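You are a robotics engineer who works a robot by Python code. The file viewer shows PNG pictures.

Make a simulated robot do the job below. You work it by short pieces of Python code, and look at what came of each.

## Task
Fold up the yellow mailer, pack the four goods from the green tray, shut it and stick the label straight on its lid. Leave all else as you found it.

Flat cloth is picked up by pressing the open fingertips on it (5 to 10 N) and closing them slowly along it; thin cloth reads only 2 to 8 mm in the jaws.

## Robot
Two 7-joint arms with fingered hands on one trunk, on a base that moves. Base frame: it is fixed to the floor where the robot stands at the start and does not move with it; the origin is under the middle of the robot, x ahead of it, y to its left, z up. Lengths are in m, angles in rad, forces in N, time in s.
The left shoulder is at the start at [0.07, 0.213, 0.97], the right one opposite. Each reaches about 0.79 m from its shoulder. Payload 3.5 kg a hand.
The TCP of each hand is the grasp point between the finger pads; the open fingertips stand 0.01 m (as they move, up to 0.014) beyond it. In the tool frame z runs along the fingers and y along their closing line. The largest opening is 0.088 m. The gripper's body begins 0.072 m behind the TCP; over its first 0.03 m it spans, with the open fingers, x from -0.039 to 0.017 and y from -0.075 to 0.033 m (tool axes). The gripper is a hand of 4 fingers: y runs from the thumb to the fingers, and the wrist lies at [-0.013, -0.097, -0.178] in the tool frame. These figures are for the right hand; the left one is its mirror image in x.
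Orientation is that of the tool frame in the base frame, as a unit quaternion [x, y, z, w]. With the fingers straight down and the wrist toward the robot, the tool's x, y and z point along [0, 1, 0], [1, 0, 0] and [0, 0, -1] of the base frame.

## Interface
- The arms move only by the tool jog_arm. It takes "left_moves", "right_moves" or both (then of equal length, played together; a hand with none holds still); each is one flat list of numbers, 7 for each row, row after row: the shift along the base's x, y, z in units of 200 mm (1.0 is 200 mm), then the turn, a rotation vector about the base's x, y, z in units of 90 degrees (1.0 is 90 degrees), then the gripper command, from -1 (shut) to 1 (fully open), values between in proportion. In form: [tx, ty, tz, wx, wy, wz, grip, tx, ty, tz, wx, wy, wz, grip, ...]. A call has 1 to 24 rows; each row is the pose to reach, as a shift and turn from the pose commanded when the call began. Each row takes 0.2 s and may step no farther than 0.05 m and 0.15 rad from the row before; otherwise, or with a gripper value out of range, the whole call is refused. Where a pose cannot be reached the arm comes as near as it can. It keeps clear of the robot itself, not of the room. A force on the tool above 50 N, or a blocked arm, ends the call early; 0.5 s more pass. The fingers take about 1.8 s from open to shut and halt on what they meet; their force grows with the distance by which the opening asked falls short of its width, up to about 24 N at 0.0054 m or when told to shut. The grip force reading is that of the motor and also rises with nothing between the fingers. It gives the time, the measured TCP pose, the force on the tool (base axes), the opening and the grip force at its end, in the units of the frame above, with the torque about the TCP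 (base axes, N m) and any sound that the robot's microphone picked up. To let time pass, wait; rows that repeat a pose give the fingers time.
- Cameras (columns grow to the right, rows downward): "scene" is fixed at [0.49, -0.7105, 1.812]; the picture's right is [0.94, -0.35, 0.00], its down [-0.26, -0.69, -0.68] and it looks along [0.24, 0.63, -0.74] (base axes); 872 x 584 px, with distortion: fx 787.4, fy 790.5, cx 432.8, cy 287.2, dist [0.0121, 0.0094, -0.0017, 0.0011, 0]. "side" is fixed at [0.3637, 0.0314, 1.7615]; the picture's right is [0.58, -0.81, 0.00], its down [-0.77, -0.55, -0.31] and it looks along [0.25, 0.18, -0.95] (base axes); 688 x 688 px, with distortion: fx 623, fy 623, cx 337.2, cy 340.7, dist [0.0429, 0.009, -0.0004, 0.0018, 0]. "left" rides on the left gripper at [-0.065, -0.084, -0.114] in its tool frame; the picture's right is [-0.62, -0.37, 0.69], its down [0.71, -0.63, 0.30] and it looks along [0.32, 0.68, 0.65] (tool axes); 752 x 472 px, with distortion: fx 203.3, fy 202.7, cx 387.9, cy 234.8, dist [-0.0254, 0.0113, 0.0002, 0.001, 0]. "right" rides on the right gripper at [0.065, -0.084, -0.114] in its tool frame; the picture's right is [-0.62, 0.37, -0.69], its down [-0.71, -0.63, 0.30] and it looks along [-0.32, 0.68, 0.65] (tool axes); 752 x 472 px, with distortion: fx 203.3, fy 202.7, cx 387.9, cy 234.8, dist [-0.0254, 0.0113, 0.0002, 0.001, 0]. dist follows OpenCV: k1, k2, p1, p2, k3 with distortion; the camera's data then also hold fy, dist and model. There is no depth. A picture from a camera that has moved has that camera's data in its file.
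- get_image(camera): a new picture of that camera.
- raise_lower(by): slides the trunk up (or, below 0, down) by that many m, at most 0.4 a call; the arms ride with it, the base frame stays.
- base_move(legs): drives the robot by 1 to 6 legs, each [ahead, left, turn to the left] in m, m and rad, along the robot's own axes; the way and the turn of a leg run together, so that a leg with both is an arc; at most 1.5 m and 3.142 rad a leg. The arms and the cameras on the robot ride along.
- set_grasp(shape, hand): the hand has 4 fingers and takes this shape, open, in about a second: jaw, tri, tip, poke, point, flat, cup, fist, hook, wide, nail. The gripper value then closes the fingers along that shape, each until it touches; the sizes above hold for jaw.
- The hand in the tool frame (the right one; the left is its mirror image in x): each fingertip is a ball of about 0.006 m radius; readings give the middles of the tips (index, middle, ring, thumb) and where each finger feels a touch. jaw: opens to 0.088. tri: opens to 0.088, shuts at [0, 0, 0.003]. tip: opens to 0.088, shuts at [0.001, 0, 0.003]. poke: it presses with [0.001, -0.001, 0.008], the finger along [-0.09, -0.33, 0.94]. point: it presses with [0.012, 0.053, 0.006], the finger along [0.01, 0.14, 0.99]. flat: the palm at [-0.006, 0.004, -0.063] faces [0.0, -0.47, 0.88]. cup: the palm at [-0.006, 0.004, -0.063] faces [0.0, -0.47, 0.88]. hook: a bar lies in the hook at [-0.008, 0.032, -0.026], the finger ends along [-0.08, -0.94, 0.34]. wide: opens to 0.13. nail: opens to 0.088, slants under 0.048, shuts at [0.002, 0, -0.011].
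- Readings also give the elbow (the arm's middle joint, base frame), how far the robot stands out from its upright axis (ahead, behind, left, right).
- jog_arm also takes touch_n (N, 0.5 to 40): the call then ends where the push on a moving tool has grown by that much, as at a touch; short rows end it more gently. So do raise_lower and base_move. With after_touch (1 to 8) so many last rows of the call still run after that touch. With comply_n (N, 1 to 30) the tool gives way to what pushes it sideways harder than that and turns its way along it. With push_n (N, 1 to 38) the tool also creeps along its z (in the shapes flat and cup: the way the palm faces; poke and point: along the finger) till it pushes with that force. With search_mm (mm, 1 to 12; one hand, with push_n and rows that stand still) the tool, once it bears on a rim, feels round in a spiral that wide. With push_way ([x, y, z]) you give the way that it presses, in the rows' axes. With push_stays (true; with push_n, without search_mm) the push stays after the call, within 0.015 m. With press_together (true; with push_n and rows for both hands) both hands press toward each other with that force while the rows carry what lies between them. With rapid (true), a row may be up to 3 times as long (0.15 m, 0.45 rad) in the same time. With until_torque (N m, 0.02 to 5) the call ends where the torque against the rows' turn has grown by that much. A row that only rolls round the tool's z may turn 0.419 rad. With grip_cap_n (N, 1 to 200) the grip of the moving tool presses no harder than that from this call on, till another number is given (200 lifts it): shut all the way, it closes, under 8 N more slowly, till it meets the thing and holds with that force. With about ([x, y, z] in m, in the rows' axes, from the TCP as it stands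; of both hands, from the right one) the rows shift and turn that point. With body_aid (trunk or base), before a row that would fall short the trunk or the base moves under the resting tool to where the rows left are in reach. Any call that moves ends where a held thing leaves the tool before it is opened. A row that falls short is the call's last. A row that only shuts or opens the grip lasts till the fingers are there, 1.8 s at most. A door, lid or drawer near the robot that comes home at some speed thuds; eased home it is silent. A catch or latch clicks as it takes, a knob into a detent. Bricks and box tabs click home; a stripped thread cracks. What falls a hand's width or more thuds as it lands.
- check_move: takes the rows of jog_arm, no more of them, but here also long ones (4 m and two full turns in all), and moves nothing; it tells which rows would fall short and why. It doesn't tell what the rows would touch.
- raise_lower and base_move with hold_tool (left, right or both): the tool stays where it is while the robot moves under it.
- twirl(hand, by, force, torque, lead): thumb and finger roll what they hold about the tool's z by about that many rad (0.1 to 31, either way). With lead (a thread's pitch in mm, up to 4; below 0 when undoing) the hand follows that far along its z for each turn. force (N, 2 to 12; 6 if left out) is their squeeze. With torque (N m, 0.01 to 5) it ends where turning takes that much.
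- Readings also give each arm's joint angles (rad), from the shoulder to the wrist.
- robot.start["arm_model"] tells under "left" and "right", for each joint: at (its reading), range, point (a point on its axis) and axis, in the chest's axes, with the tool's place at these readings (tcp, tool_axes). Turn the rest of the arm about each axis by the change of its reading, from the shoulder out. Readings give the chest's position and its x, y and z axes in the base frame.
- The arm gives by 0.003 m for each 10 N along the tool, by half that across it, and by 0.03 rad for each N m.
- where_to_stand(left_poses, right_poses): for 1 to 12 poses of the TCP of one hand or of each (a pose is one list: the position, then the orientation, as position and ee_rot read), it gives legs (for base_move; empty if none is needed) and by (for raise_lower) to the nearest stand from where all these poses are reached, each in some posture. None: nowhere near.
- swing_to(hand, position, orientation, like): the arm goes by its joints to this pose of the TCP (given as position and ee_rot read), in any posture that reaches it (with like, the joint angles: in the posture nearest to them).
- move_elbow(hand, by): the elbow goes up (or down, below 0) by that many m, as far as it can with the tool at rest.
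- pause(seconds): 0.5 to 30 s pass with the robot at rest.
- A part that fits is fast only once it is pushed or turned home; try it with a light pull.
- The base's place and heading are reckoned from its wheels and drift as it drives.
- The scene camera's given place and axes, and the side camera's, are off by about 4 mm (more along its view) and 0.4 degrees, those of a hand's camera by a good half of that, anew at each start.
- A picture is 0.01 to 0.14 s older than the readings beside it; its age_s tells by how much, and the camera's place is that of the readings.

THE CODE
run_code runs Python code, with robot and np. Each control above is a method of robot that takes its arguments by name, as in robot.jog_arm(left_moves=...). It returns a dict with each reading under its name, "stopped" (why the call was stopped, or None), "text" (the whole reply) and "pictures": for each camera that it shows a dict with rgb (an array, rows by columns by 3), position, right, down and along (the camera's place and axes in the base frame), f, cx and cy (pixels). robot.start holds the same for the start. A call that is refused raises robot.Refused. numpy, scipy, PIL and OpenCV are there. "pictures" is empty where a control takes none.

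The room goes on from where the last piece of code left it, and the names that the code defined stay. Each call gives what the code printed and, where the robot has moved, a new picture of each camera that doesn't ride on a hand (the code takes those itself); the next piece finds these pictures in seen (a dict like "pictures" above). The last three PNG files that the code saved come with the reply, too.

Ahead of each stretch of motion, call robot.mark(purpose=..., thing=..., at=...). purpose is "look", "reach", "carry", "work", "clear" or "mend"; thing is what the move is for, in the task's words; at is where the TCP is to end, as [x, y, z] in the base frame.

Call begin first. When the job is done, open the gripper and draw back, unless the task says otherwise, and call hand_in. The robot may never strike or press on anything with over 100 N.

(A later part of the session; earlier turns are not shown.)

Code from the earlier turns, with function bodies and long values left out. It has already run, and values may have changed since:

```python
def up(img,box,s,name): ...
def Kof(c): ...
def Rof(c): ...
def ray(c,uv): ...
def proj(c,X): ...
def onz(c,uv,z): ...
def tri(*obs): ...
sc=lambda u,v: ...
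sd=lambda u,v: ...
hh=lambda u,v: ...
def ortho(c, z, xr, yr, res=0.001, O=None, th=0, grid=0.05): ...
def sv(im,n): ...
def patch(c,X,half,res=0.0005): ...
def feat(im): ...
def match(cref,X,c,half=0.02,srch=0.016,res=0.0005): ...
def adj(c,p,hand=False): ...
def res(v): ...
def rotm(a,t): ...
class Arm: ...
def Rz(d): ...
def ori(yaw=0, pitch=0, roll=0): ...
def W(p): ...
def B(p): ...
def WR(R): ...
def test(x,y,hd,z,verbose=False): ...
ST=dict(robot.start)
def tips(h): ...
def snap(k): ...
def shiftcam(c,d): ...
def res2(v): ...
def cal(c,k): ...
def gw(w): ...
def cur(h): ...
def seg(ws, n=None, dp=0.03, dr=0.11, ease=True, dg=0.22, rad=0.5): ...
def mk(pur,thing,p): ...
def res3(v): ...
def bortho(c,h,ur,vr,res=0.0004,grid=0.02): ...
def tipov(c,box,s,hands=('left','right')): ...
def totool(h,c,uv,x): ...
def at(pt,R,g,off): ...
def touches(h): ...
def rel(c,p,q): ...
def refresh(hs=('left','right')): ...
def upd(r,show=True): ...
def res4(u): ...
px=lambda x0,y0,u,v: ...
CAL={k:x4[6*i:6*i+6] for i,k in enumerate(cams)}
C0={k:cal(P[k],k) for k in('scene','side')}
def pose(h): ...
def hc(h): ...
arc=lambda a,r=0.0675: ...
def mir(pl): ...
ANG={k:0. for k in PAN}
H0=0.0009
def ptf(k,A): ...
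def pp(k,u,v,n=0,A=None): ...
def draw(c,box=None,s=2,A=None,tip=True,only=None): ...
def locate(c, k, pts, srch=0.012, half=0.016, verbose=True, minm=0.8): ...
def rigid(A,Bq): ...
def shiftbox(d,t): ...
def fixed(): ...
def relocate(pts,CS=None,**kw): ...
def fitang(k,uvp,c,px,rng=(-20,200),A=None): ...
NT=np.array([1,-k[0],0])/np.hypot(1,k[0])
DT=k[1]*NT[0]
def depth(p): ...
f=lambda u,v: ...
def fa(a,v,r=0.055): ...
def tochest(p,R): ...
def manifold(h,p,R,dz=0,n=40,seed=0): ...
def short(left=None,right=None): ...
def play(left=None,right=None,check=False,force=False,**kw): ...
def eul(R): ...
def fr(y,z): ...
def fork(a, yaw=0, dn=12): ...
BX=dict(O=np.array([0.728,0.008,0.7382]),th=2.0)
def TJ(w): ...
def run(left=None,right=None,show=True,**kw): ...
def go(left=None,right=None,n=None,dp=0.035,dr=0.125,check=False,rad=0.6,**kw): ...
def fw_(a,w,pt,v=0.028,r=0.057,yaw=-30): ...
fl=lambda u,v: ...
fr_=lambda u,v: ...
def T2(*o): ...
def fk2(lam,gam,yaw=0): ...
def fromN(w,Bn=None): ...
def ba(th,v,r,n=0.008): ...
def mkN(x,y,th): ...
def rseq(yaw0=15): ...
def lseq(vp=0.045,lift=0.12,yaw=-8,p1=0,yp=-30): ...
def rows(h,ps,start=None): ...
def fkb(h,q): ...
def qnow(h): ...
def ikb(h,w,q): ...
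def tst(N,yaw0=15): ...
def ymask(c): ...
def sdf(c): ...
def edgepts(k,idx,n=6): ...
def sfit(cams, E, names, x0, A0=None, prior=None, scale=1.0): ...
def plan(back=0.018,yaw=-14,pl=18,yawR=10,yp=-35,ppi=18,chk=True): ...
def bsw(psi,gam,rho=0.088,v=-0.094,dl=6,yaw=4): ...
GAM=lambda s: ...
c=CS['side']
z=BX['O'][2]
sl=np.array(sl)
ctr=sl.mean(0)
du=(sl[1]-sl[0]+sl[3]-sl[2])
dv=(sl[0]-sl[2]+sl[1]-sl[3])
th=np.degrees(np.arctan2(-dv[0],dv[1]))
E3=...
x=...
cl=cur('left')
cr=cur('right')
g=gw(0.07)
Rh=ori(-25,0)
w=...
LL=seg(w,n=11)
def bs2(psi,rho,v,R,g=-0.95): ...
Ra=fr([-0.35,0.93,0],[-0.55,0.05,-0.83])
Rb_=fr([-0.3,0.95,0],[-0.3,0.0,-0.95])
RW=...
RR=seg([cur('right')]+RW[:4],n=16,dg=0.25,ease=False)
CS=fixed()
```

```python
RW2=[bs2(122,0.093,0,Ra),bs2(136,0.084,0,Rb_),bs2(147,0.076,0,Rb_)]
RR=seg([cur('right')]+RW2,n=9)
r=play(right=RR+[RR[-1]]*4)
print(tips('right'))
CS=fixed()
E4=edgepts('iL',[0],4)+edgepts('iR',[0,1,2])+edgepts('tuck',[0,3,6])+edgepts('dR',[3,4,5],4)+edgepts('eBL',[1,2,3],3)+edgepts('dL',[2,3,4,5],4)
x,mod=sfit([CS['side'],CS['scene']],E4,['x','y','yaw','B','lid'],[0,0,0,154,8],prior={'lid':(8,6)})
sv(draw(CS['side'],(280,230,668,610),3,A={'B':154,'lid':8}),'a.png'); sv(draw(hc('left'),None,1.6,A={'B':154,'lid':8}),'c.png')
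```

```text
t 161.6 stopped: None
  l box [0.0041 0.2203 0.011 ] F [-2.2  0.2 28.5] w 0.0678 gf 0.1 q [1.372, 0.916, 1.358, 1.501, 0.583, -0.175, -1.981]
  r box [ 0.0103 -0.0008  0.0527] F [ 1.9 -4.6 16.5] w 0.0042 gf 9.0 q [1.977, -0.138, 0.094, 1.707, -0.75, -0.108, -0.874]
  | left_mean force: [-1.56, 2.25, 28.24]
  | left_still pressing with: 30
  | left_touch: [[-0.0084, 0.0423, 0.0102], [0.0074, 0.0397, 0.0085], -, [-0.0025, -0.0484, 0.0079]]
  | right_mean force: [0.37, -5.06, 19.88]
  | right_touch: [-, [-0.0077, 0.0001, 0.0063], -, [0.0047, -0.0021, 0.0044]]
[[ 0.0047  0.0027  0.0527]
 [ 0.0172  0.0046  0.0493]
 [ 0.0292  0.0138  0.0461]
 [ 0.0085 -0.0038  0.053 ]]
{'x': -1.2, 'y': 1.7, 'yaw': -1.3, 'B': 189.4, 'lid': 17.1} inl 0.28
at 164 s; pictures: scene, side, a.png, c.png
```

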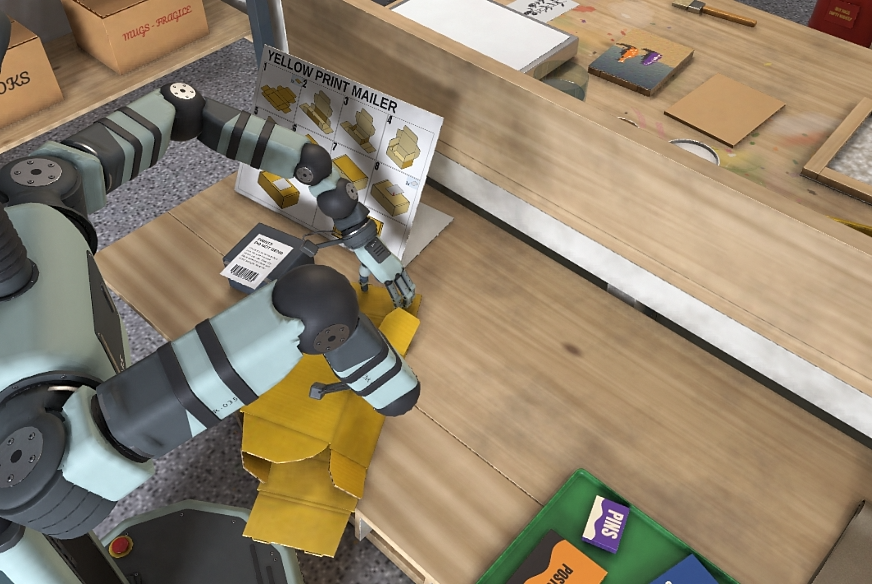

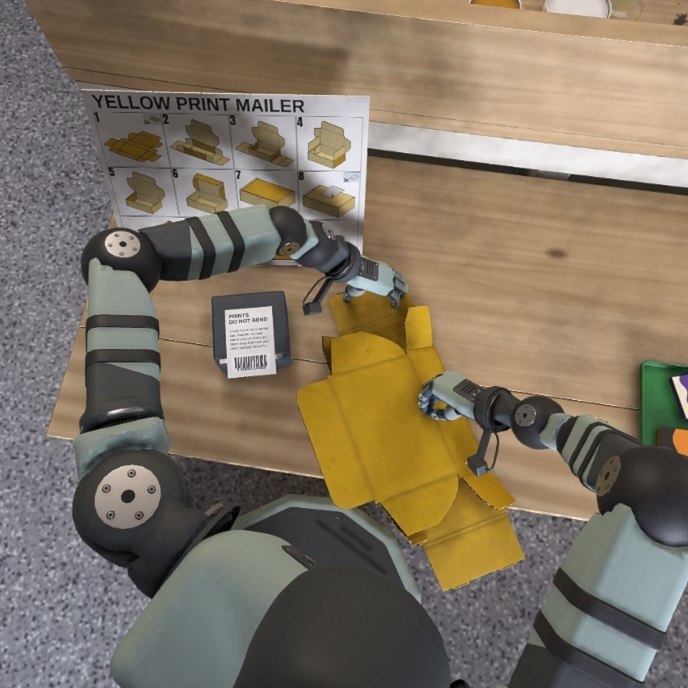

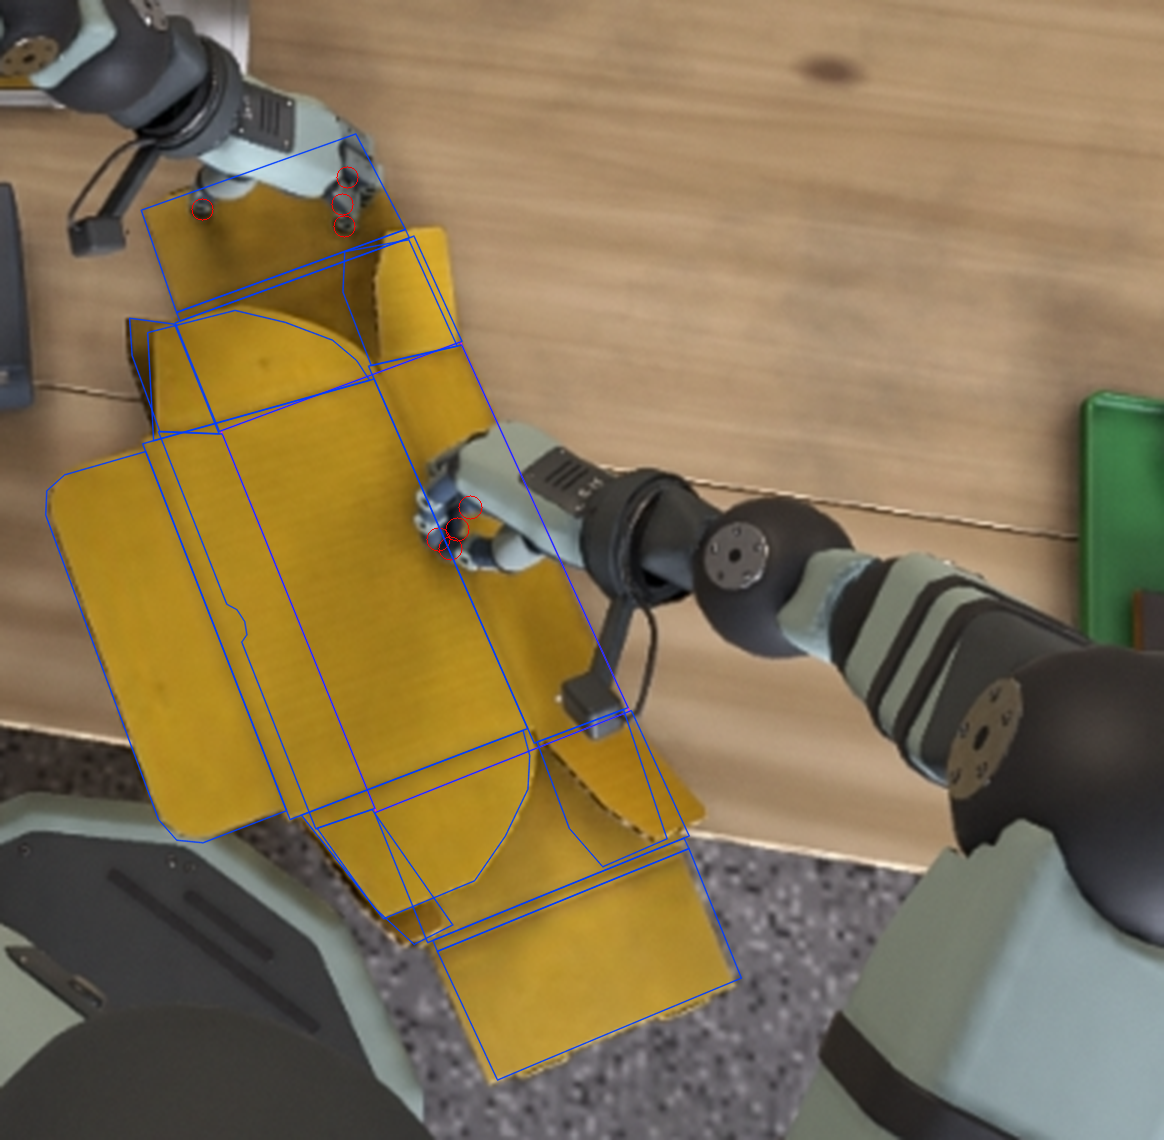

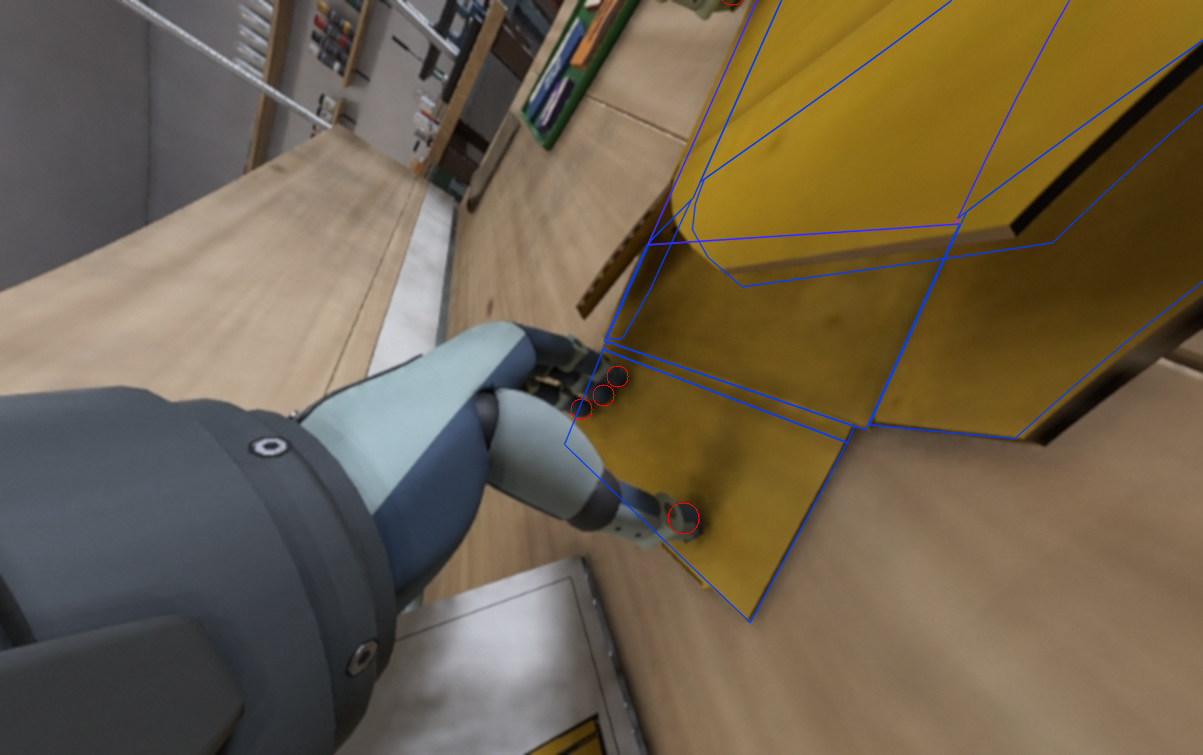

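```python
RW3=[bs2(130,0.08,0,Rb_),bs2(105,0.085,-0.005,Ra),bs2(80,0.088,-0.02,Ra),bs2(62,0.09,-0.04,Ra)]
mk('clear','back wall of the mailer',RW3[-1][0])
RR=seg([cur('right')]+RW3,n=11)
r=play(right=[(p+[0,0,0.004*min(1,i/3)],R,g) for i,(p,R,g) in enumerate(RR)])
print(tips('right'))
CS=fixed()
E4=edgepts('iL',[0],4)+edgepts('iR',[0,1,2])+edgepts('tuck',[0,3,6])+edgepts('dR',[3,4,5],4)+edgepts('eBL',[1,2,3],3)+edgepts('eBR',[1,2,3],3)+edgepts('dL',[2,3,4,5],4)+edgepts('F',[1,6])
for b0 in (70,80,88):
    x,mod=sfit([CS['side'],CS['scene'],hc('left')],E4,['x','y','yaw','B','lid','eBL','eBR','F'],[0,0,-1,b0,0,0,0,55],prior={'lid':(0,4),'eBL':(0,10),'eBR':(0,10)})
A=dict(zip(['B','lid','eBL','eBR','F'],x[3:]))
sv(draw(CS['side'],(280,230,668,610),3,A=A),'a.png'); sv(draw(CS['scene'],(220,200,600,580),3,A=A),'b.png'); sv(draw(hc('left'),None,1.6,A=A),'c.png')
```

```text
t 164.7 stopped: stopped in row 3 (right hand): the held thing left the tool; the commanded pose is now the measured one
  l box [0.0044 0.2203 0.0108] F [-3.2 -0.6 31.6] w 0.0677 gf 0.1 q [1.372, 0.916, 1.358, 1.504, 0.585, -0.175, -1.981]
  r box [0.018  0.0007 0.0568] F [ 3.3 -0.1  3.7] w 0.0027 gf 0.1 q [1.986, -0.129, 0.091, 1.696, -0.75, -0.124, -0.869]
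  | left_still pressing with: 30
  | left_touch: [[-0.009, 0.0411, 0.009], [0.0065, 0.0387, 0.0093], -, [-0.0042, -0.0509, 0.0079]]
  | right_touch: [[0.0077, 0.0061, 0.0092], -, -, -]
[[ 0.0112  0.0038  0.0558]
 [ 0.0236  0.0101  0.0523]
 [ 0.0369  0.0152  0.0503]
 [ 0.0191 -0.0068  0.0546]]
{'x': -3.0, 'y': 2.1, 'yaw': -0.9, 'B': 140.8, 'lid': 70.0, 'eBL': 2.6, 'eBR': -55.8, 'F': -13.4} inl 0.15
{'x': -1.5, 'y': 1.1, 'yaw': -0.5, 'B': 168.1, 'lid': -84.7, 'eBL': -21.6, 'eBR': -393.0, 'F': -11.1} inl 0.16
{'x': -1.5, 'y': 1.3, 'yaw': -0.5, 'B': 101.5, 'lid': 4.3, 'eBL': 4.4, 'eBR': -3.3, 'F': -11.2} inl 0.2
at 165 s; pictures: scene, side, a.png, b.png, c.png
```

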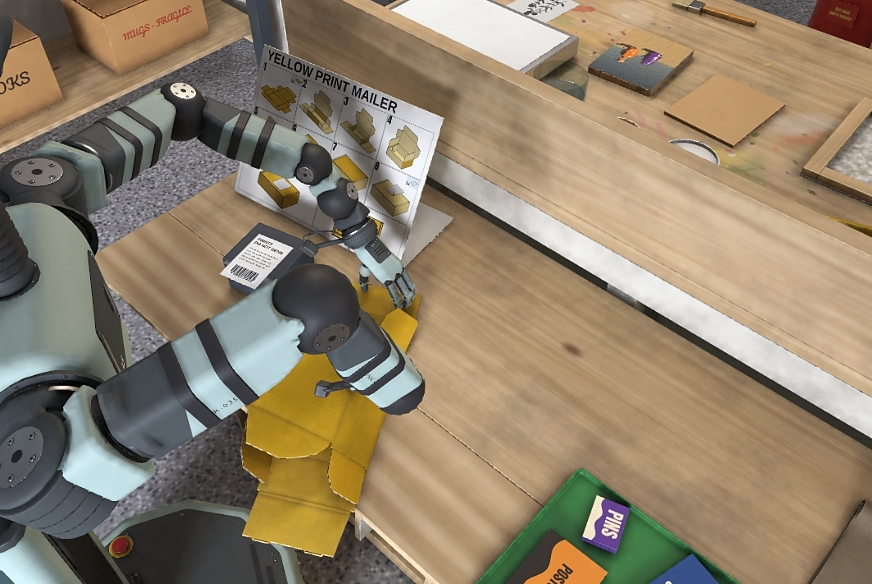

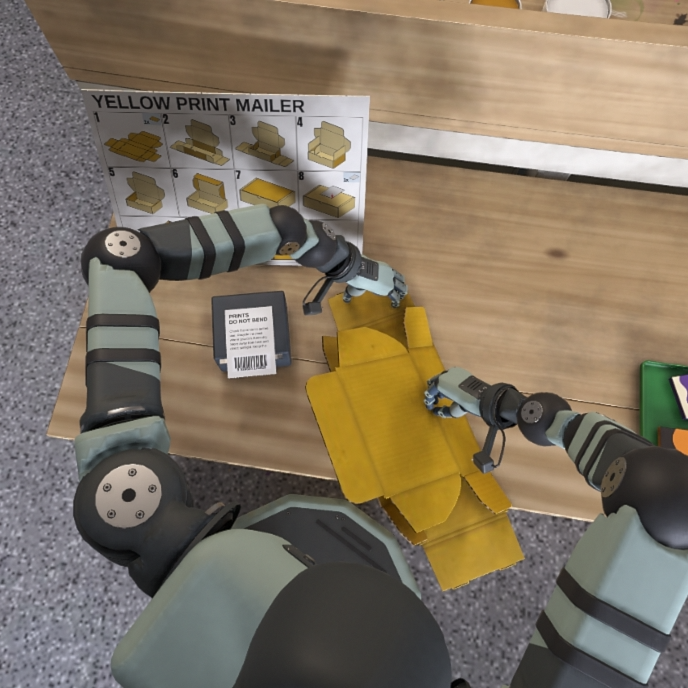

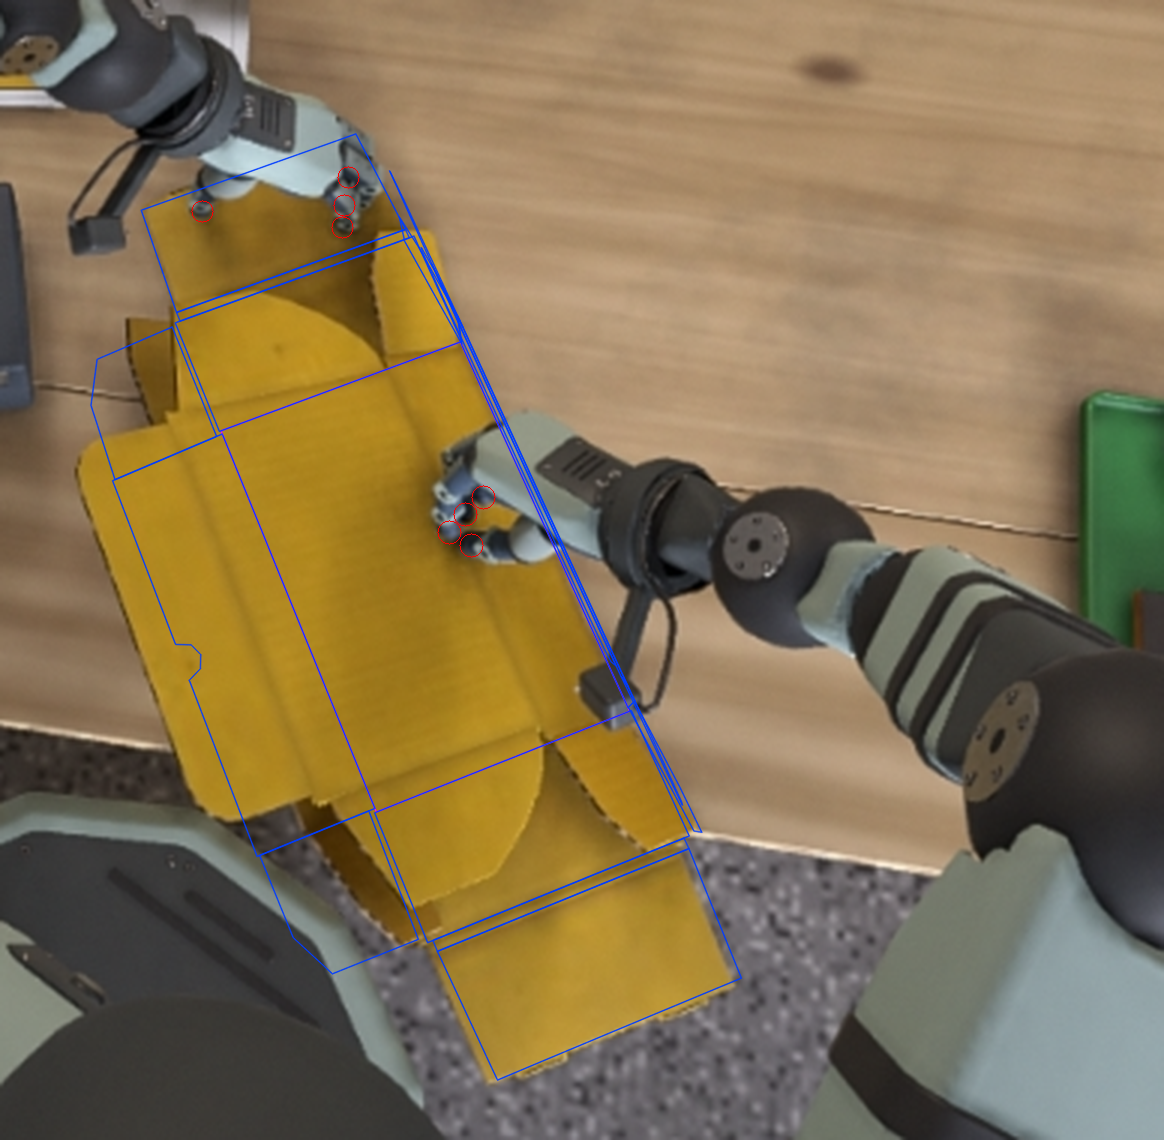

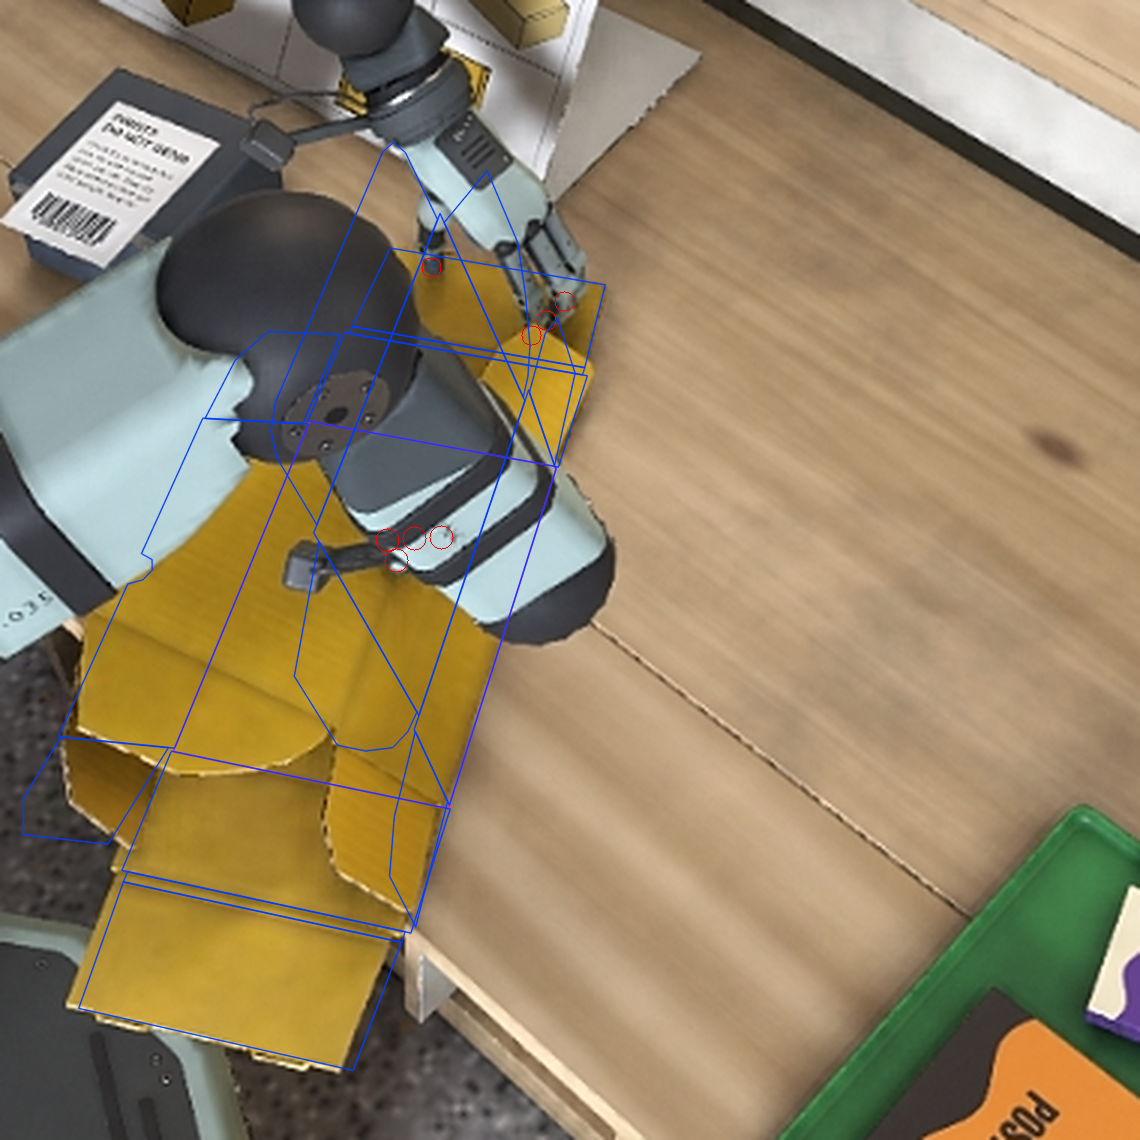

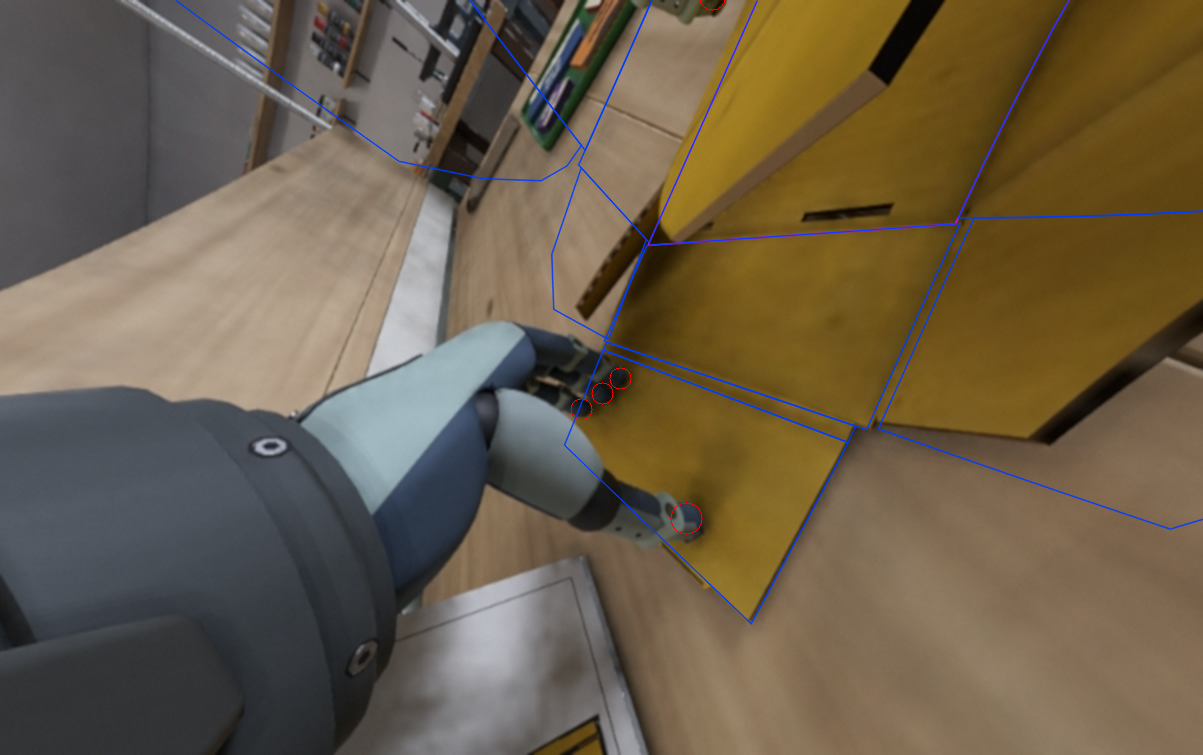

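```python
RR=seg([cur('right')]+RW3[1:],n=10)
r=play(right=RR)
print(tips('right'))
CS=fixed()
sv(draw(CS['side'],(280,230,668,610),3,A={'B':80,'eBR':0}),'a.png'); sv(draw(CS['scene'],(220,200,600,580),3,A={'B':80,'eBR':0}),'b.png'); sv(draw(hc('left'),None,1.6,A={'B':80,'eBR':0}),'c.png')
```

```text
t 167.7 stopped: None
  l box [0.0046 0.2201 0.0108] F [-3.5 -0.5 31.5] w 0.0677 gf 0.7 q [1.372, 0.918, 1.358, 1.504, 0.583, -0.176, -1.981]
  r box [ 0.1186 -0.0389  0.0799] F [-0.6  0.4 -0.3] w 0.0026 gf 0.1 q [1.737, 0.241, 0.152, 1.196, -1.007, -0.674, -0.656]
  | left_still pressing with: 30
  | left_touch: [[-0.0095, 0.0418, 0.0093], [0.0071, 0.0375, 0.0093], -, [-0.0039, -0.0501, 0.008]]
[[ 0.1103 -0.0346  0.0809]
 [ 0.1228 -0.0293  0.0745]
 [ 0.1351 -0.024   0.0692]
 [ 0.119  -0.0462  0.0772]]
at 168 s; pictures: scene, side, a.png, b.png, c.png
```

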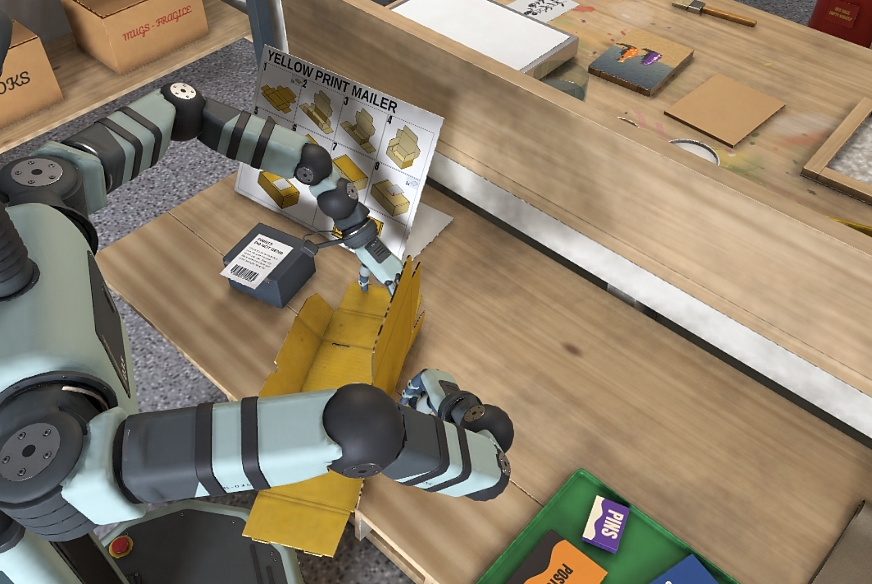

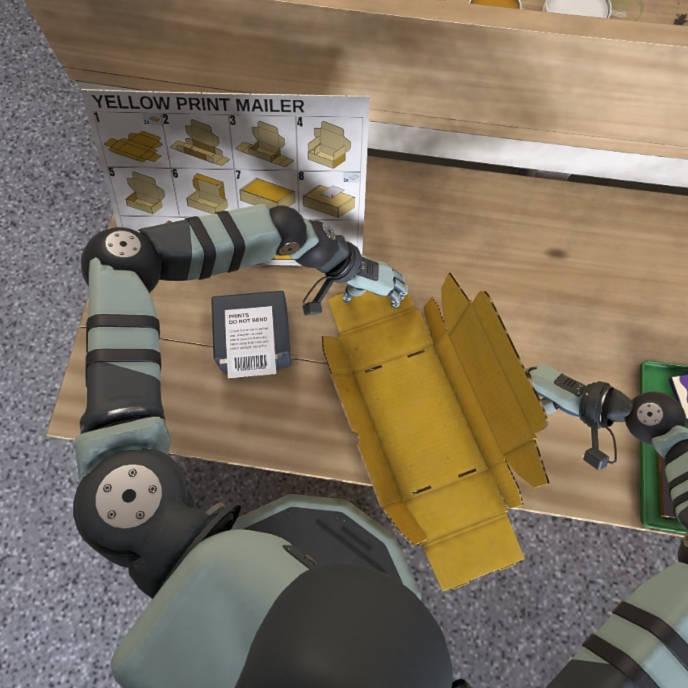

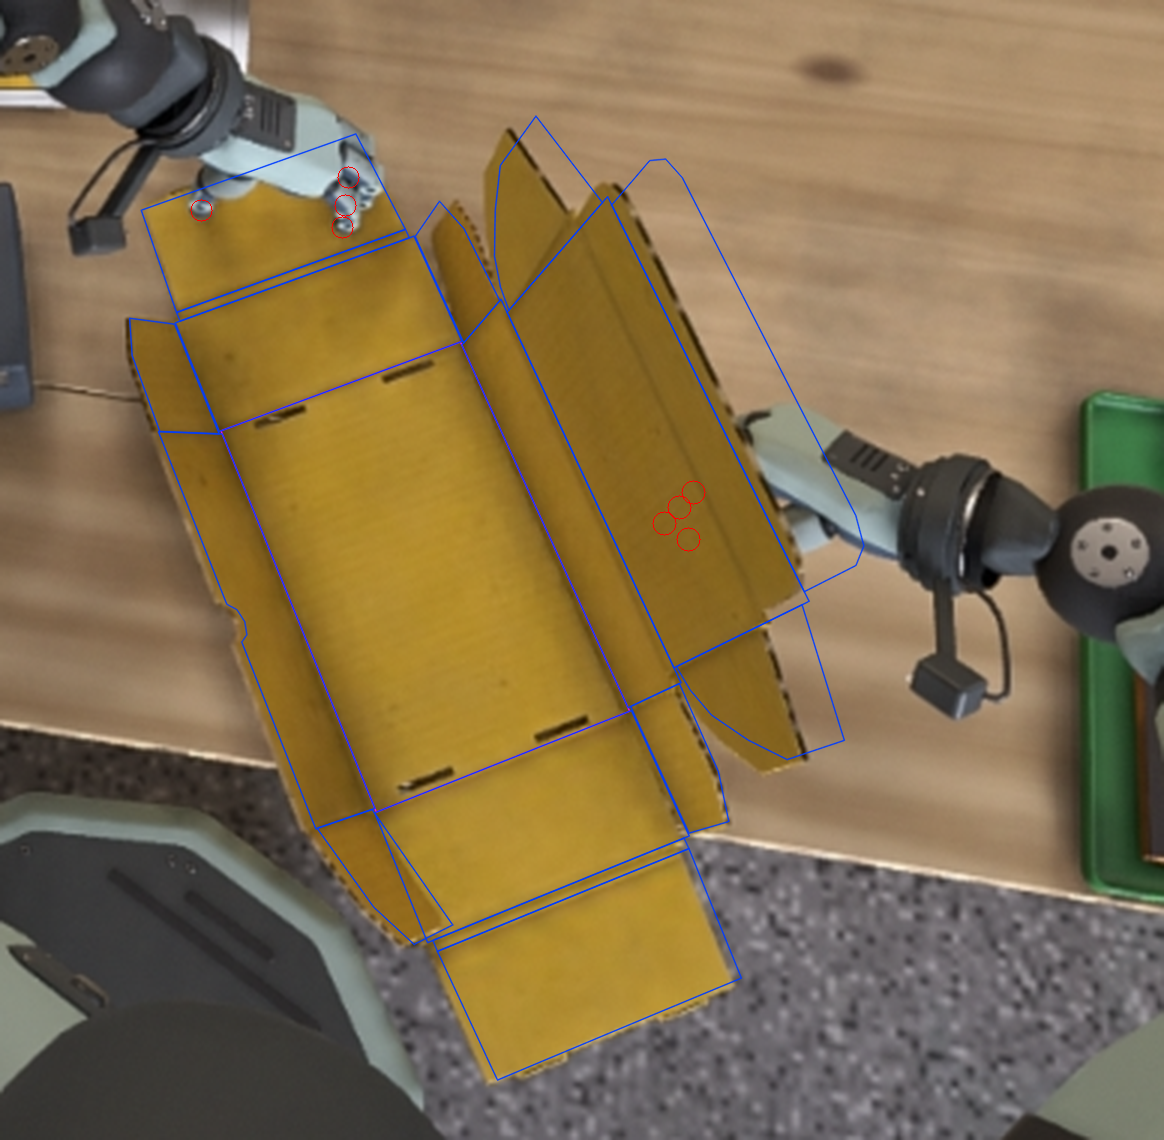

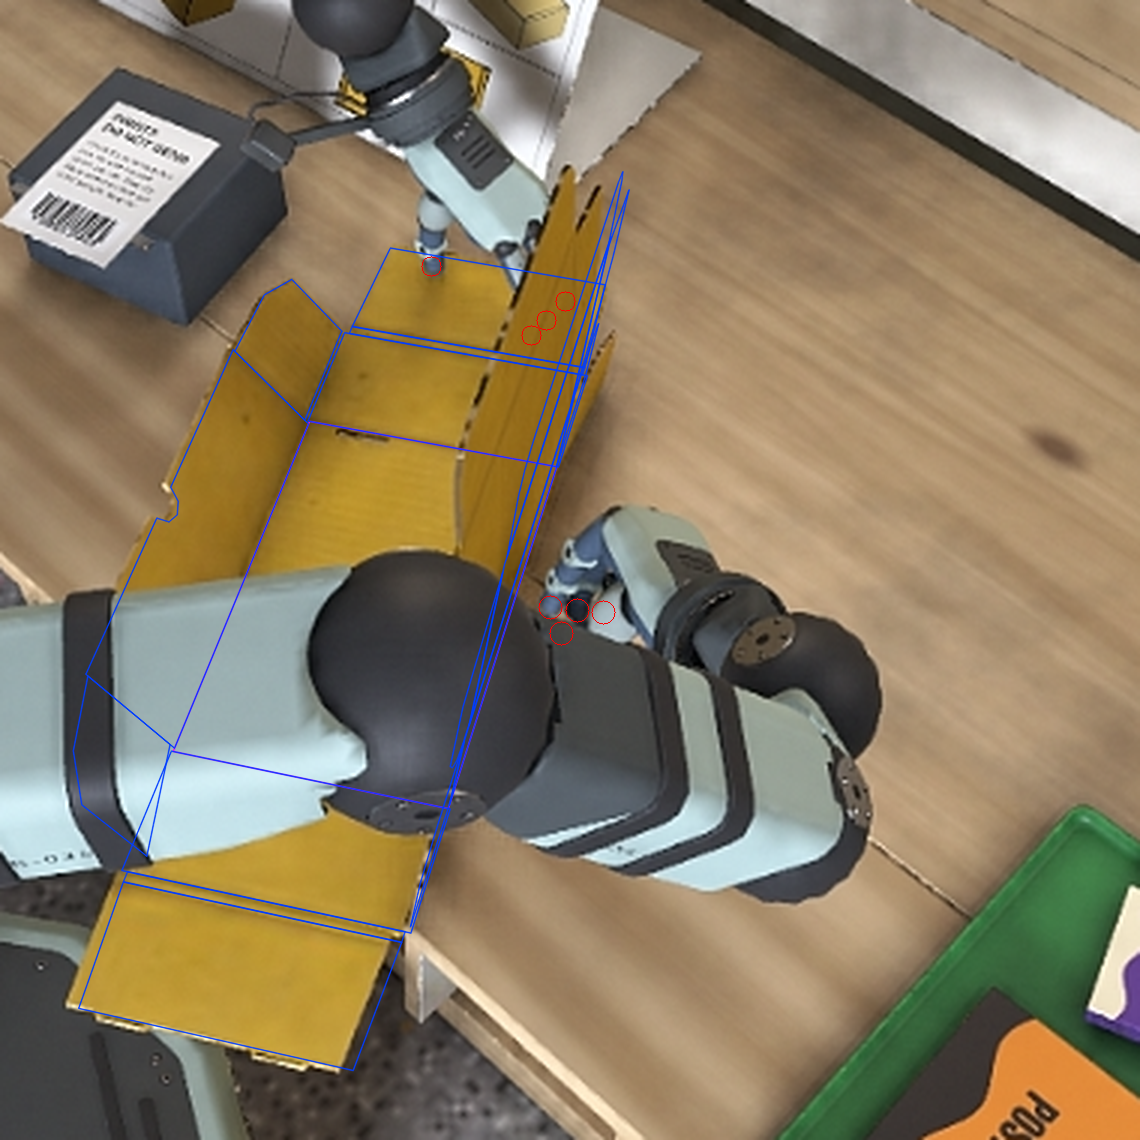

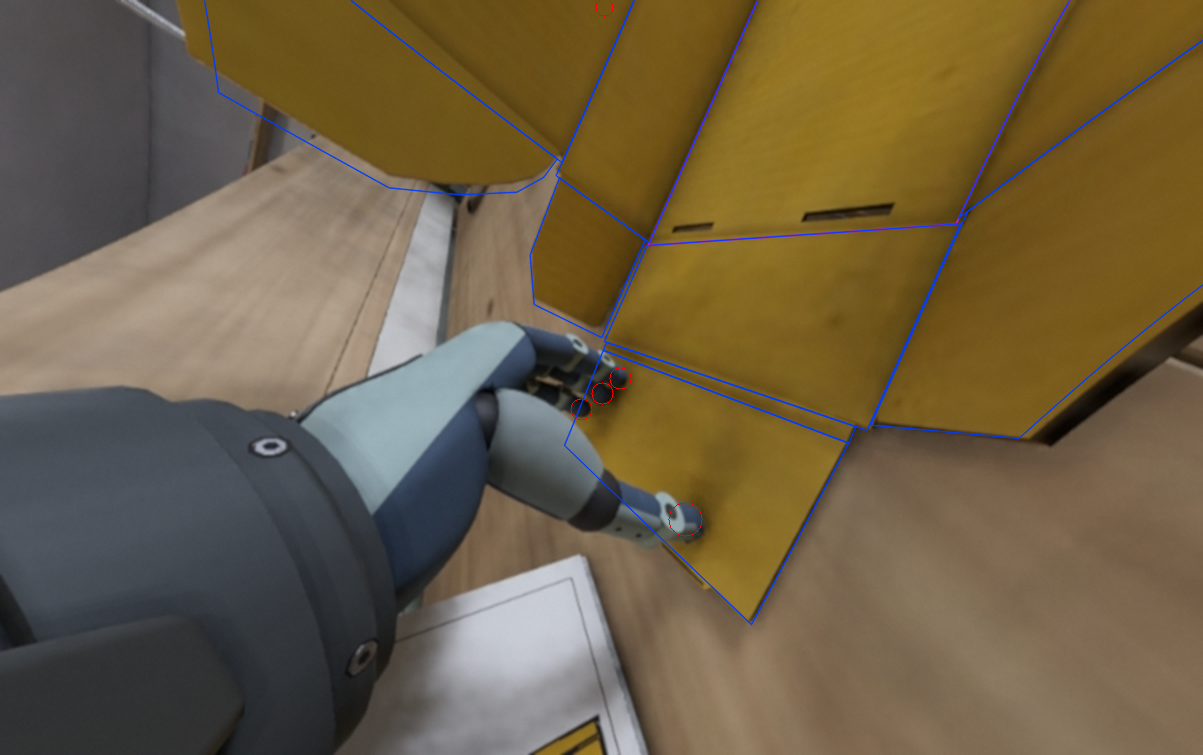

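```python
x,mod=sfit([CS['side'],CS['scene'],hc('left')],E4+edgepts('eFR',[2,3],3),['x','y','yaw','B','lid','eBL','eBR','F','eFR'],[-1.5,1,-0.5,80,7,-6,-3,55,15],prior={'lid':(7,6),'eBL':(-5,10),'eBR':(0,10),'eFR':(14,5)})
shiftbox(x[:2]/1000,x[2]); ANG.update(dict(zip(['B','lid','eBL','eBR','F','eFR'],x[3:])))
sv(draw(CS['side'],(280,230,668,610),3),'a.png')
up(C0['side']['rgb'],(80,85,380,280),4.5,'b.png')
```

```text
{'x': -3.1, 'y': -0.4, 'yaw': -0.9, 'B': 79.4, 'lid': 8.0, 'eBL': -8.5, 'eBR': -2.4, 'F': 56.3, 'eFR': 15.8} inl 0.47
box now {'O': array([0.6122, 0.0351, 0.7382]), 'th': np.float64(-34.04381411335058)}
at 168 s; pictures: a.png, b.png
```

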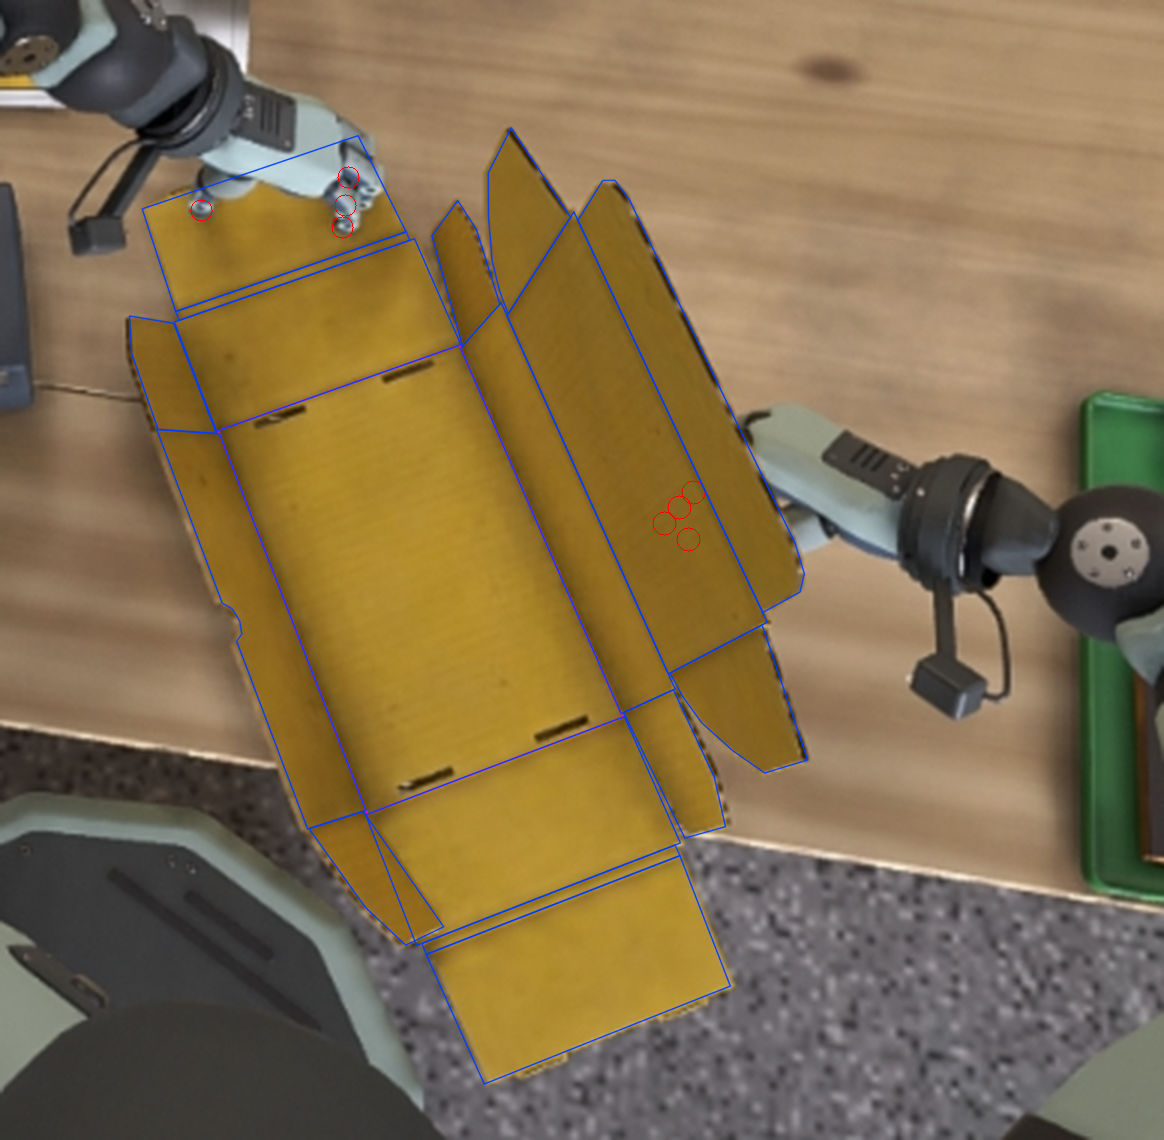

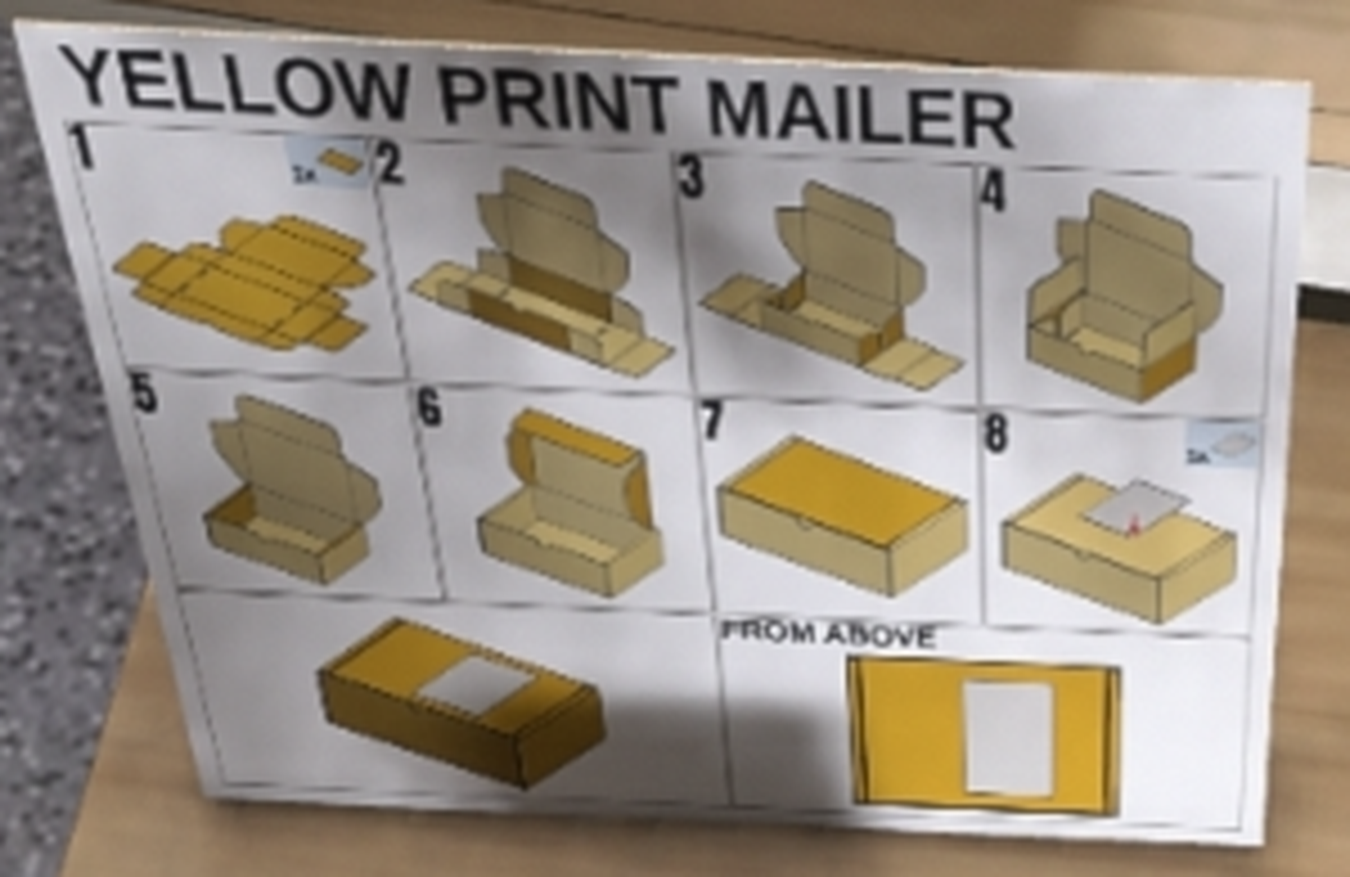

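```python
print({k:v for k,v in CAL.items()}); print(NT,DT)
print([k for k in ST]); print(ST['chest position'],ST['chest axes'],ST.get('stands out'), [ (k,ST[k]) for k in ST if 'robot' in k or 'trunk' in k])
im=np.vstack([np.hstack([C0['left']['rgb'],C0['right']['rgb']]) if 'left' in C0 else np.zeros((472,1504,3),np.uint8),np.hstack([hc('left')['rgb'],hc('right')['rgb']])]); sv(im,'a.png')
```

```text
{'scene': array([-0.0008, -0.0002,  0.0043, -0.0012,  0.0032,  0.0042]), 'side': array([ 0.0004, -0.    , -0.0008, -0.0009, -0.0041,  0.006 ]), 'left': array([ 0.0012,  0.0002, -0.0019,  0.0038, -0.0002,  0.0002]), 'right': array([ 0.0023,  0.0005, -0.003 ,  0.0004,  0.0006,  0.0001])}
[0.8924 0.4512 0.    ] 0.44377941729270587
['stopped', 'text', 'time_s', 'left_position', 'left_ee_rot', 'left_contact_force', 'left_torque', 'left_gripper_width', 'left_grasp_force', 'left_shape', 'left_fingertips', 'left_joint angles', 'left_elbow', 'right_position', 'right_ee_rot', 'right_contact_force', 'right_torque', 'right_gripper_width', 'right_grasp_force', 'right_shape', 'right_fingertips', 'right_joint angles', 'right_elbow', 'trunk travel left (down, up)', 'robot x, y, heading', 'stands out', 'chest position', 'chest axes', 'pictures', 'arm_model', "left joints allow a turn about the tool's z of", "right joints allow a turn about the tool's z of", 'stopped in row 4 (left hand)', 'left_mean force', 'left_still pressing with', 'left_touch', 'right_mean force', 'right_touch', 'stopped in row 8 (right hand)', 'right hand out of reach, approached as far as the arm can', 'right_still pressing with', 'stopped in row 3 (right hand)']
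[0.2147, -0.0007, 1.1142] [[1.0, 0.0006, 0.0007], [-0.0006, 1.0, 0.0007], [-0.0007, -0.0007, 1.0]] [0.585, 0.265, 0.498, 0.338] [('trunk travel left (down, up)', [-0.677, 0.163]), ('robot x, y, heading', [0.216, -0.0018, -0.005])]
at 168 s; pictures: a.png
```

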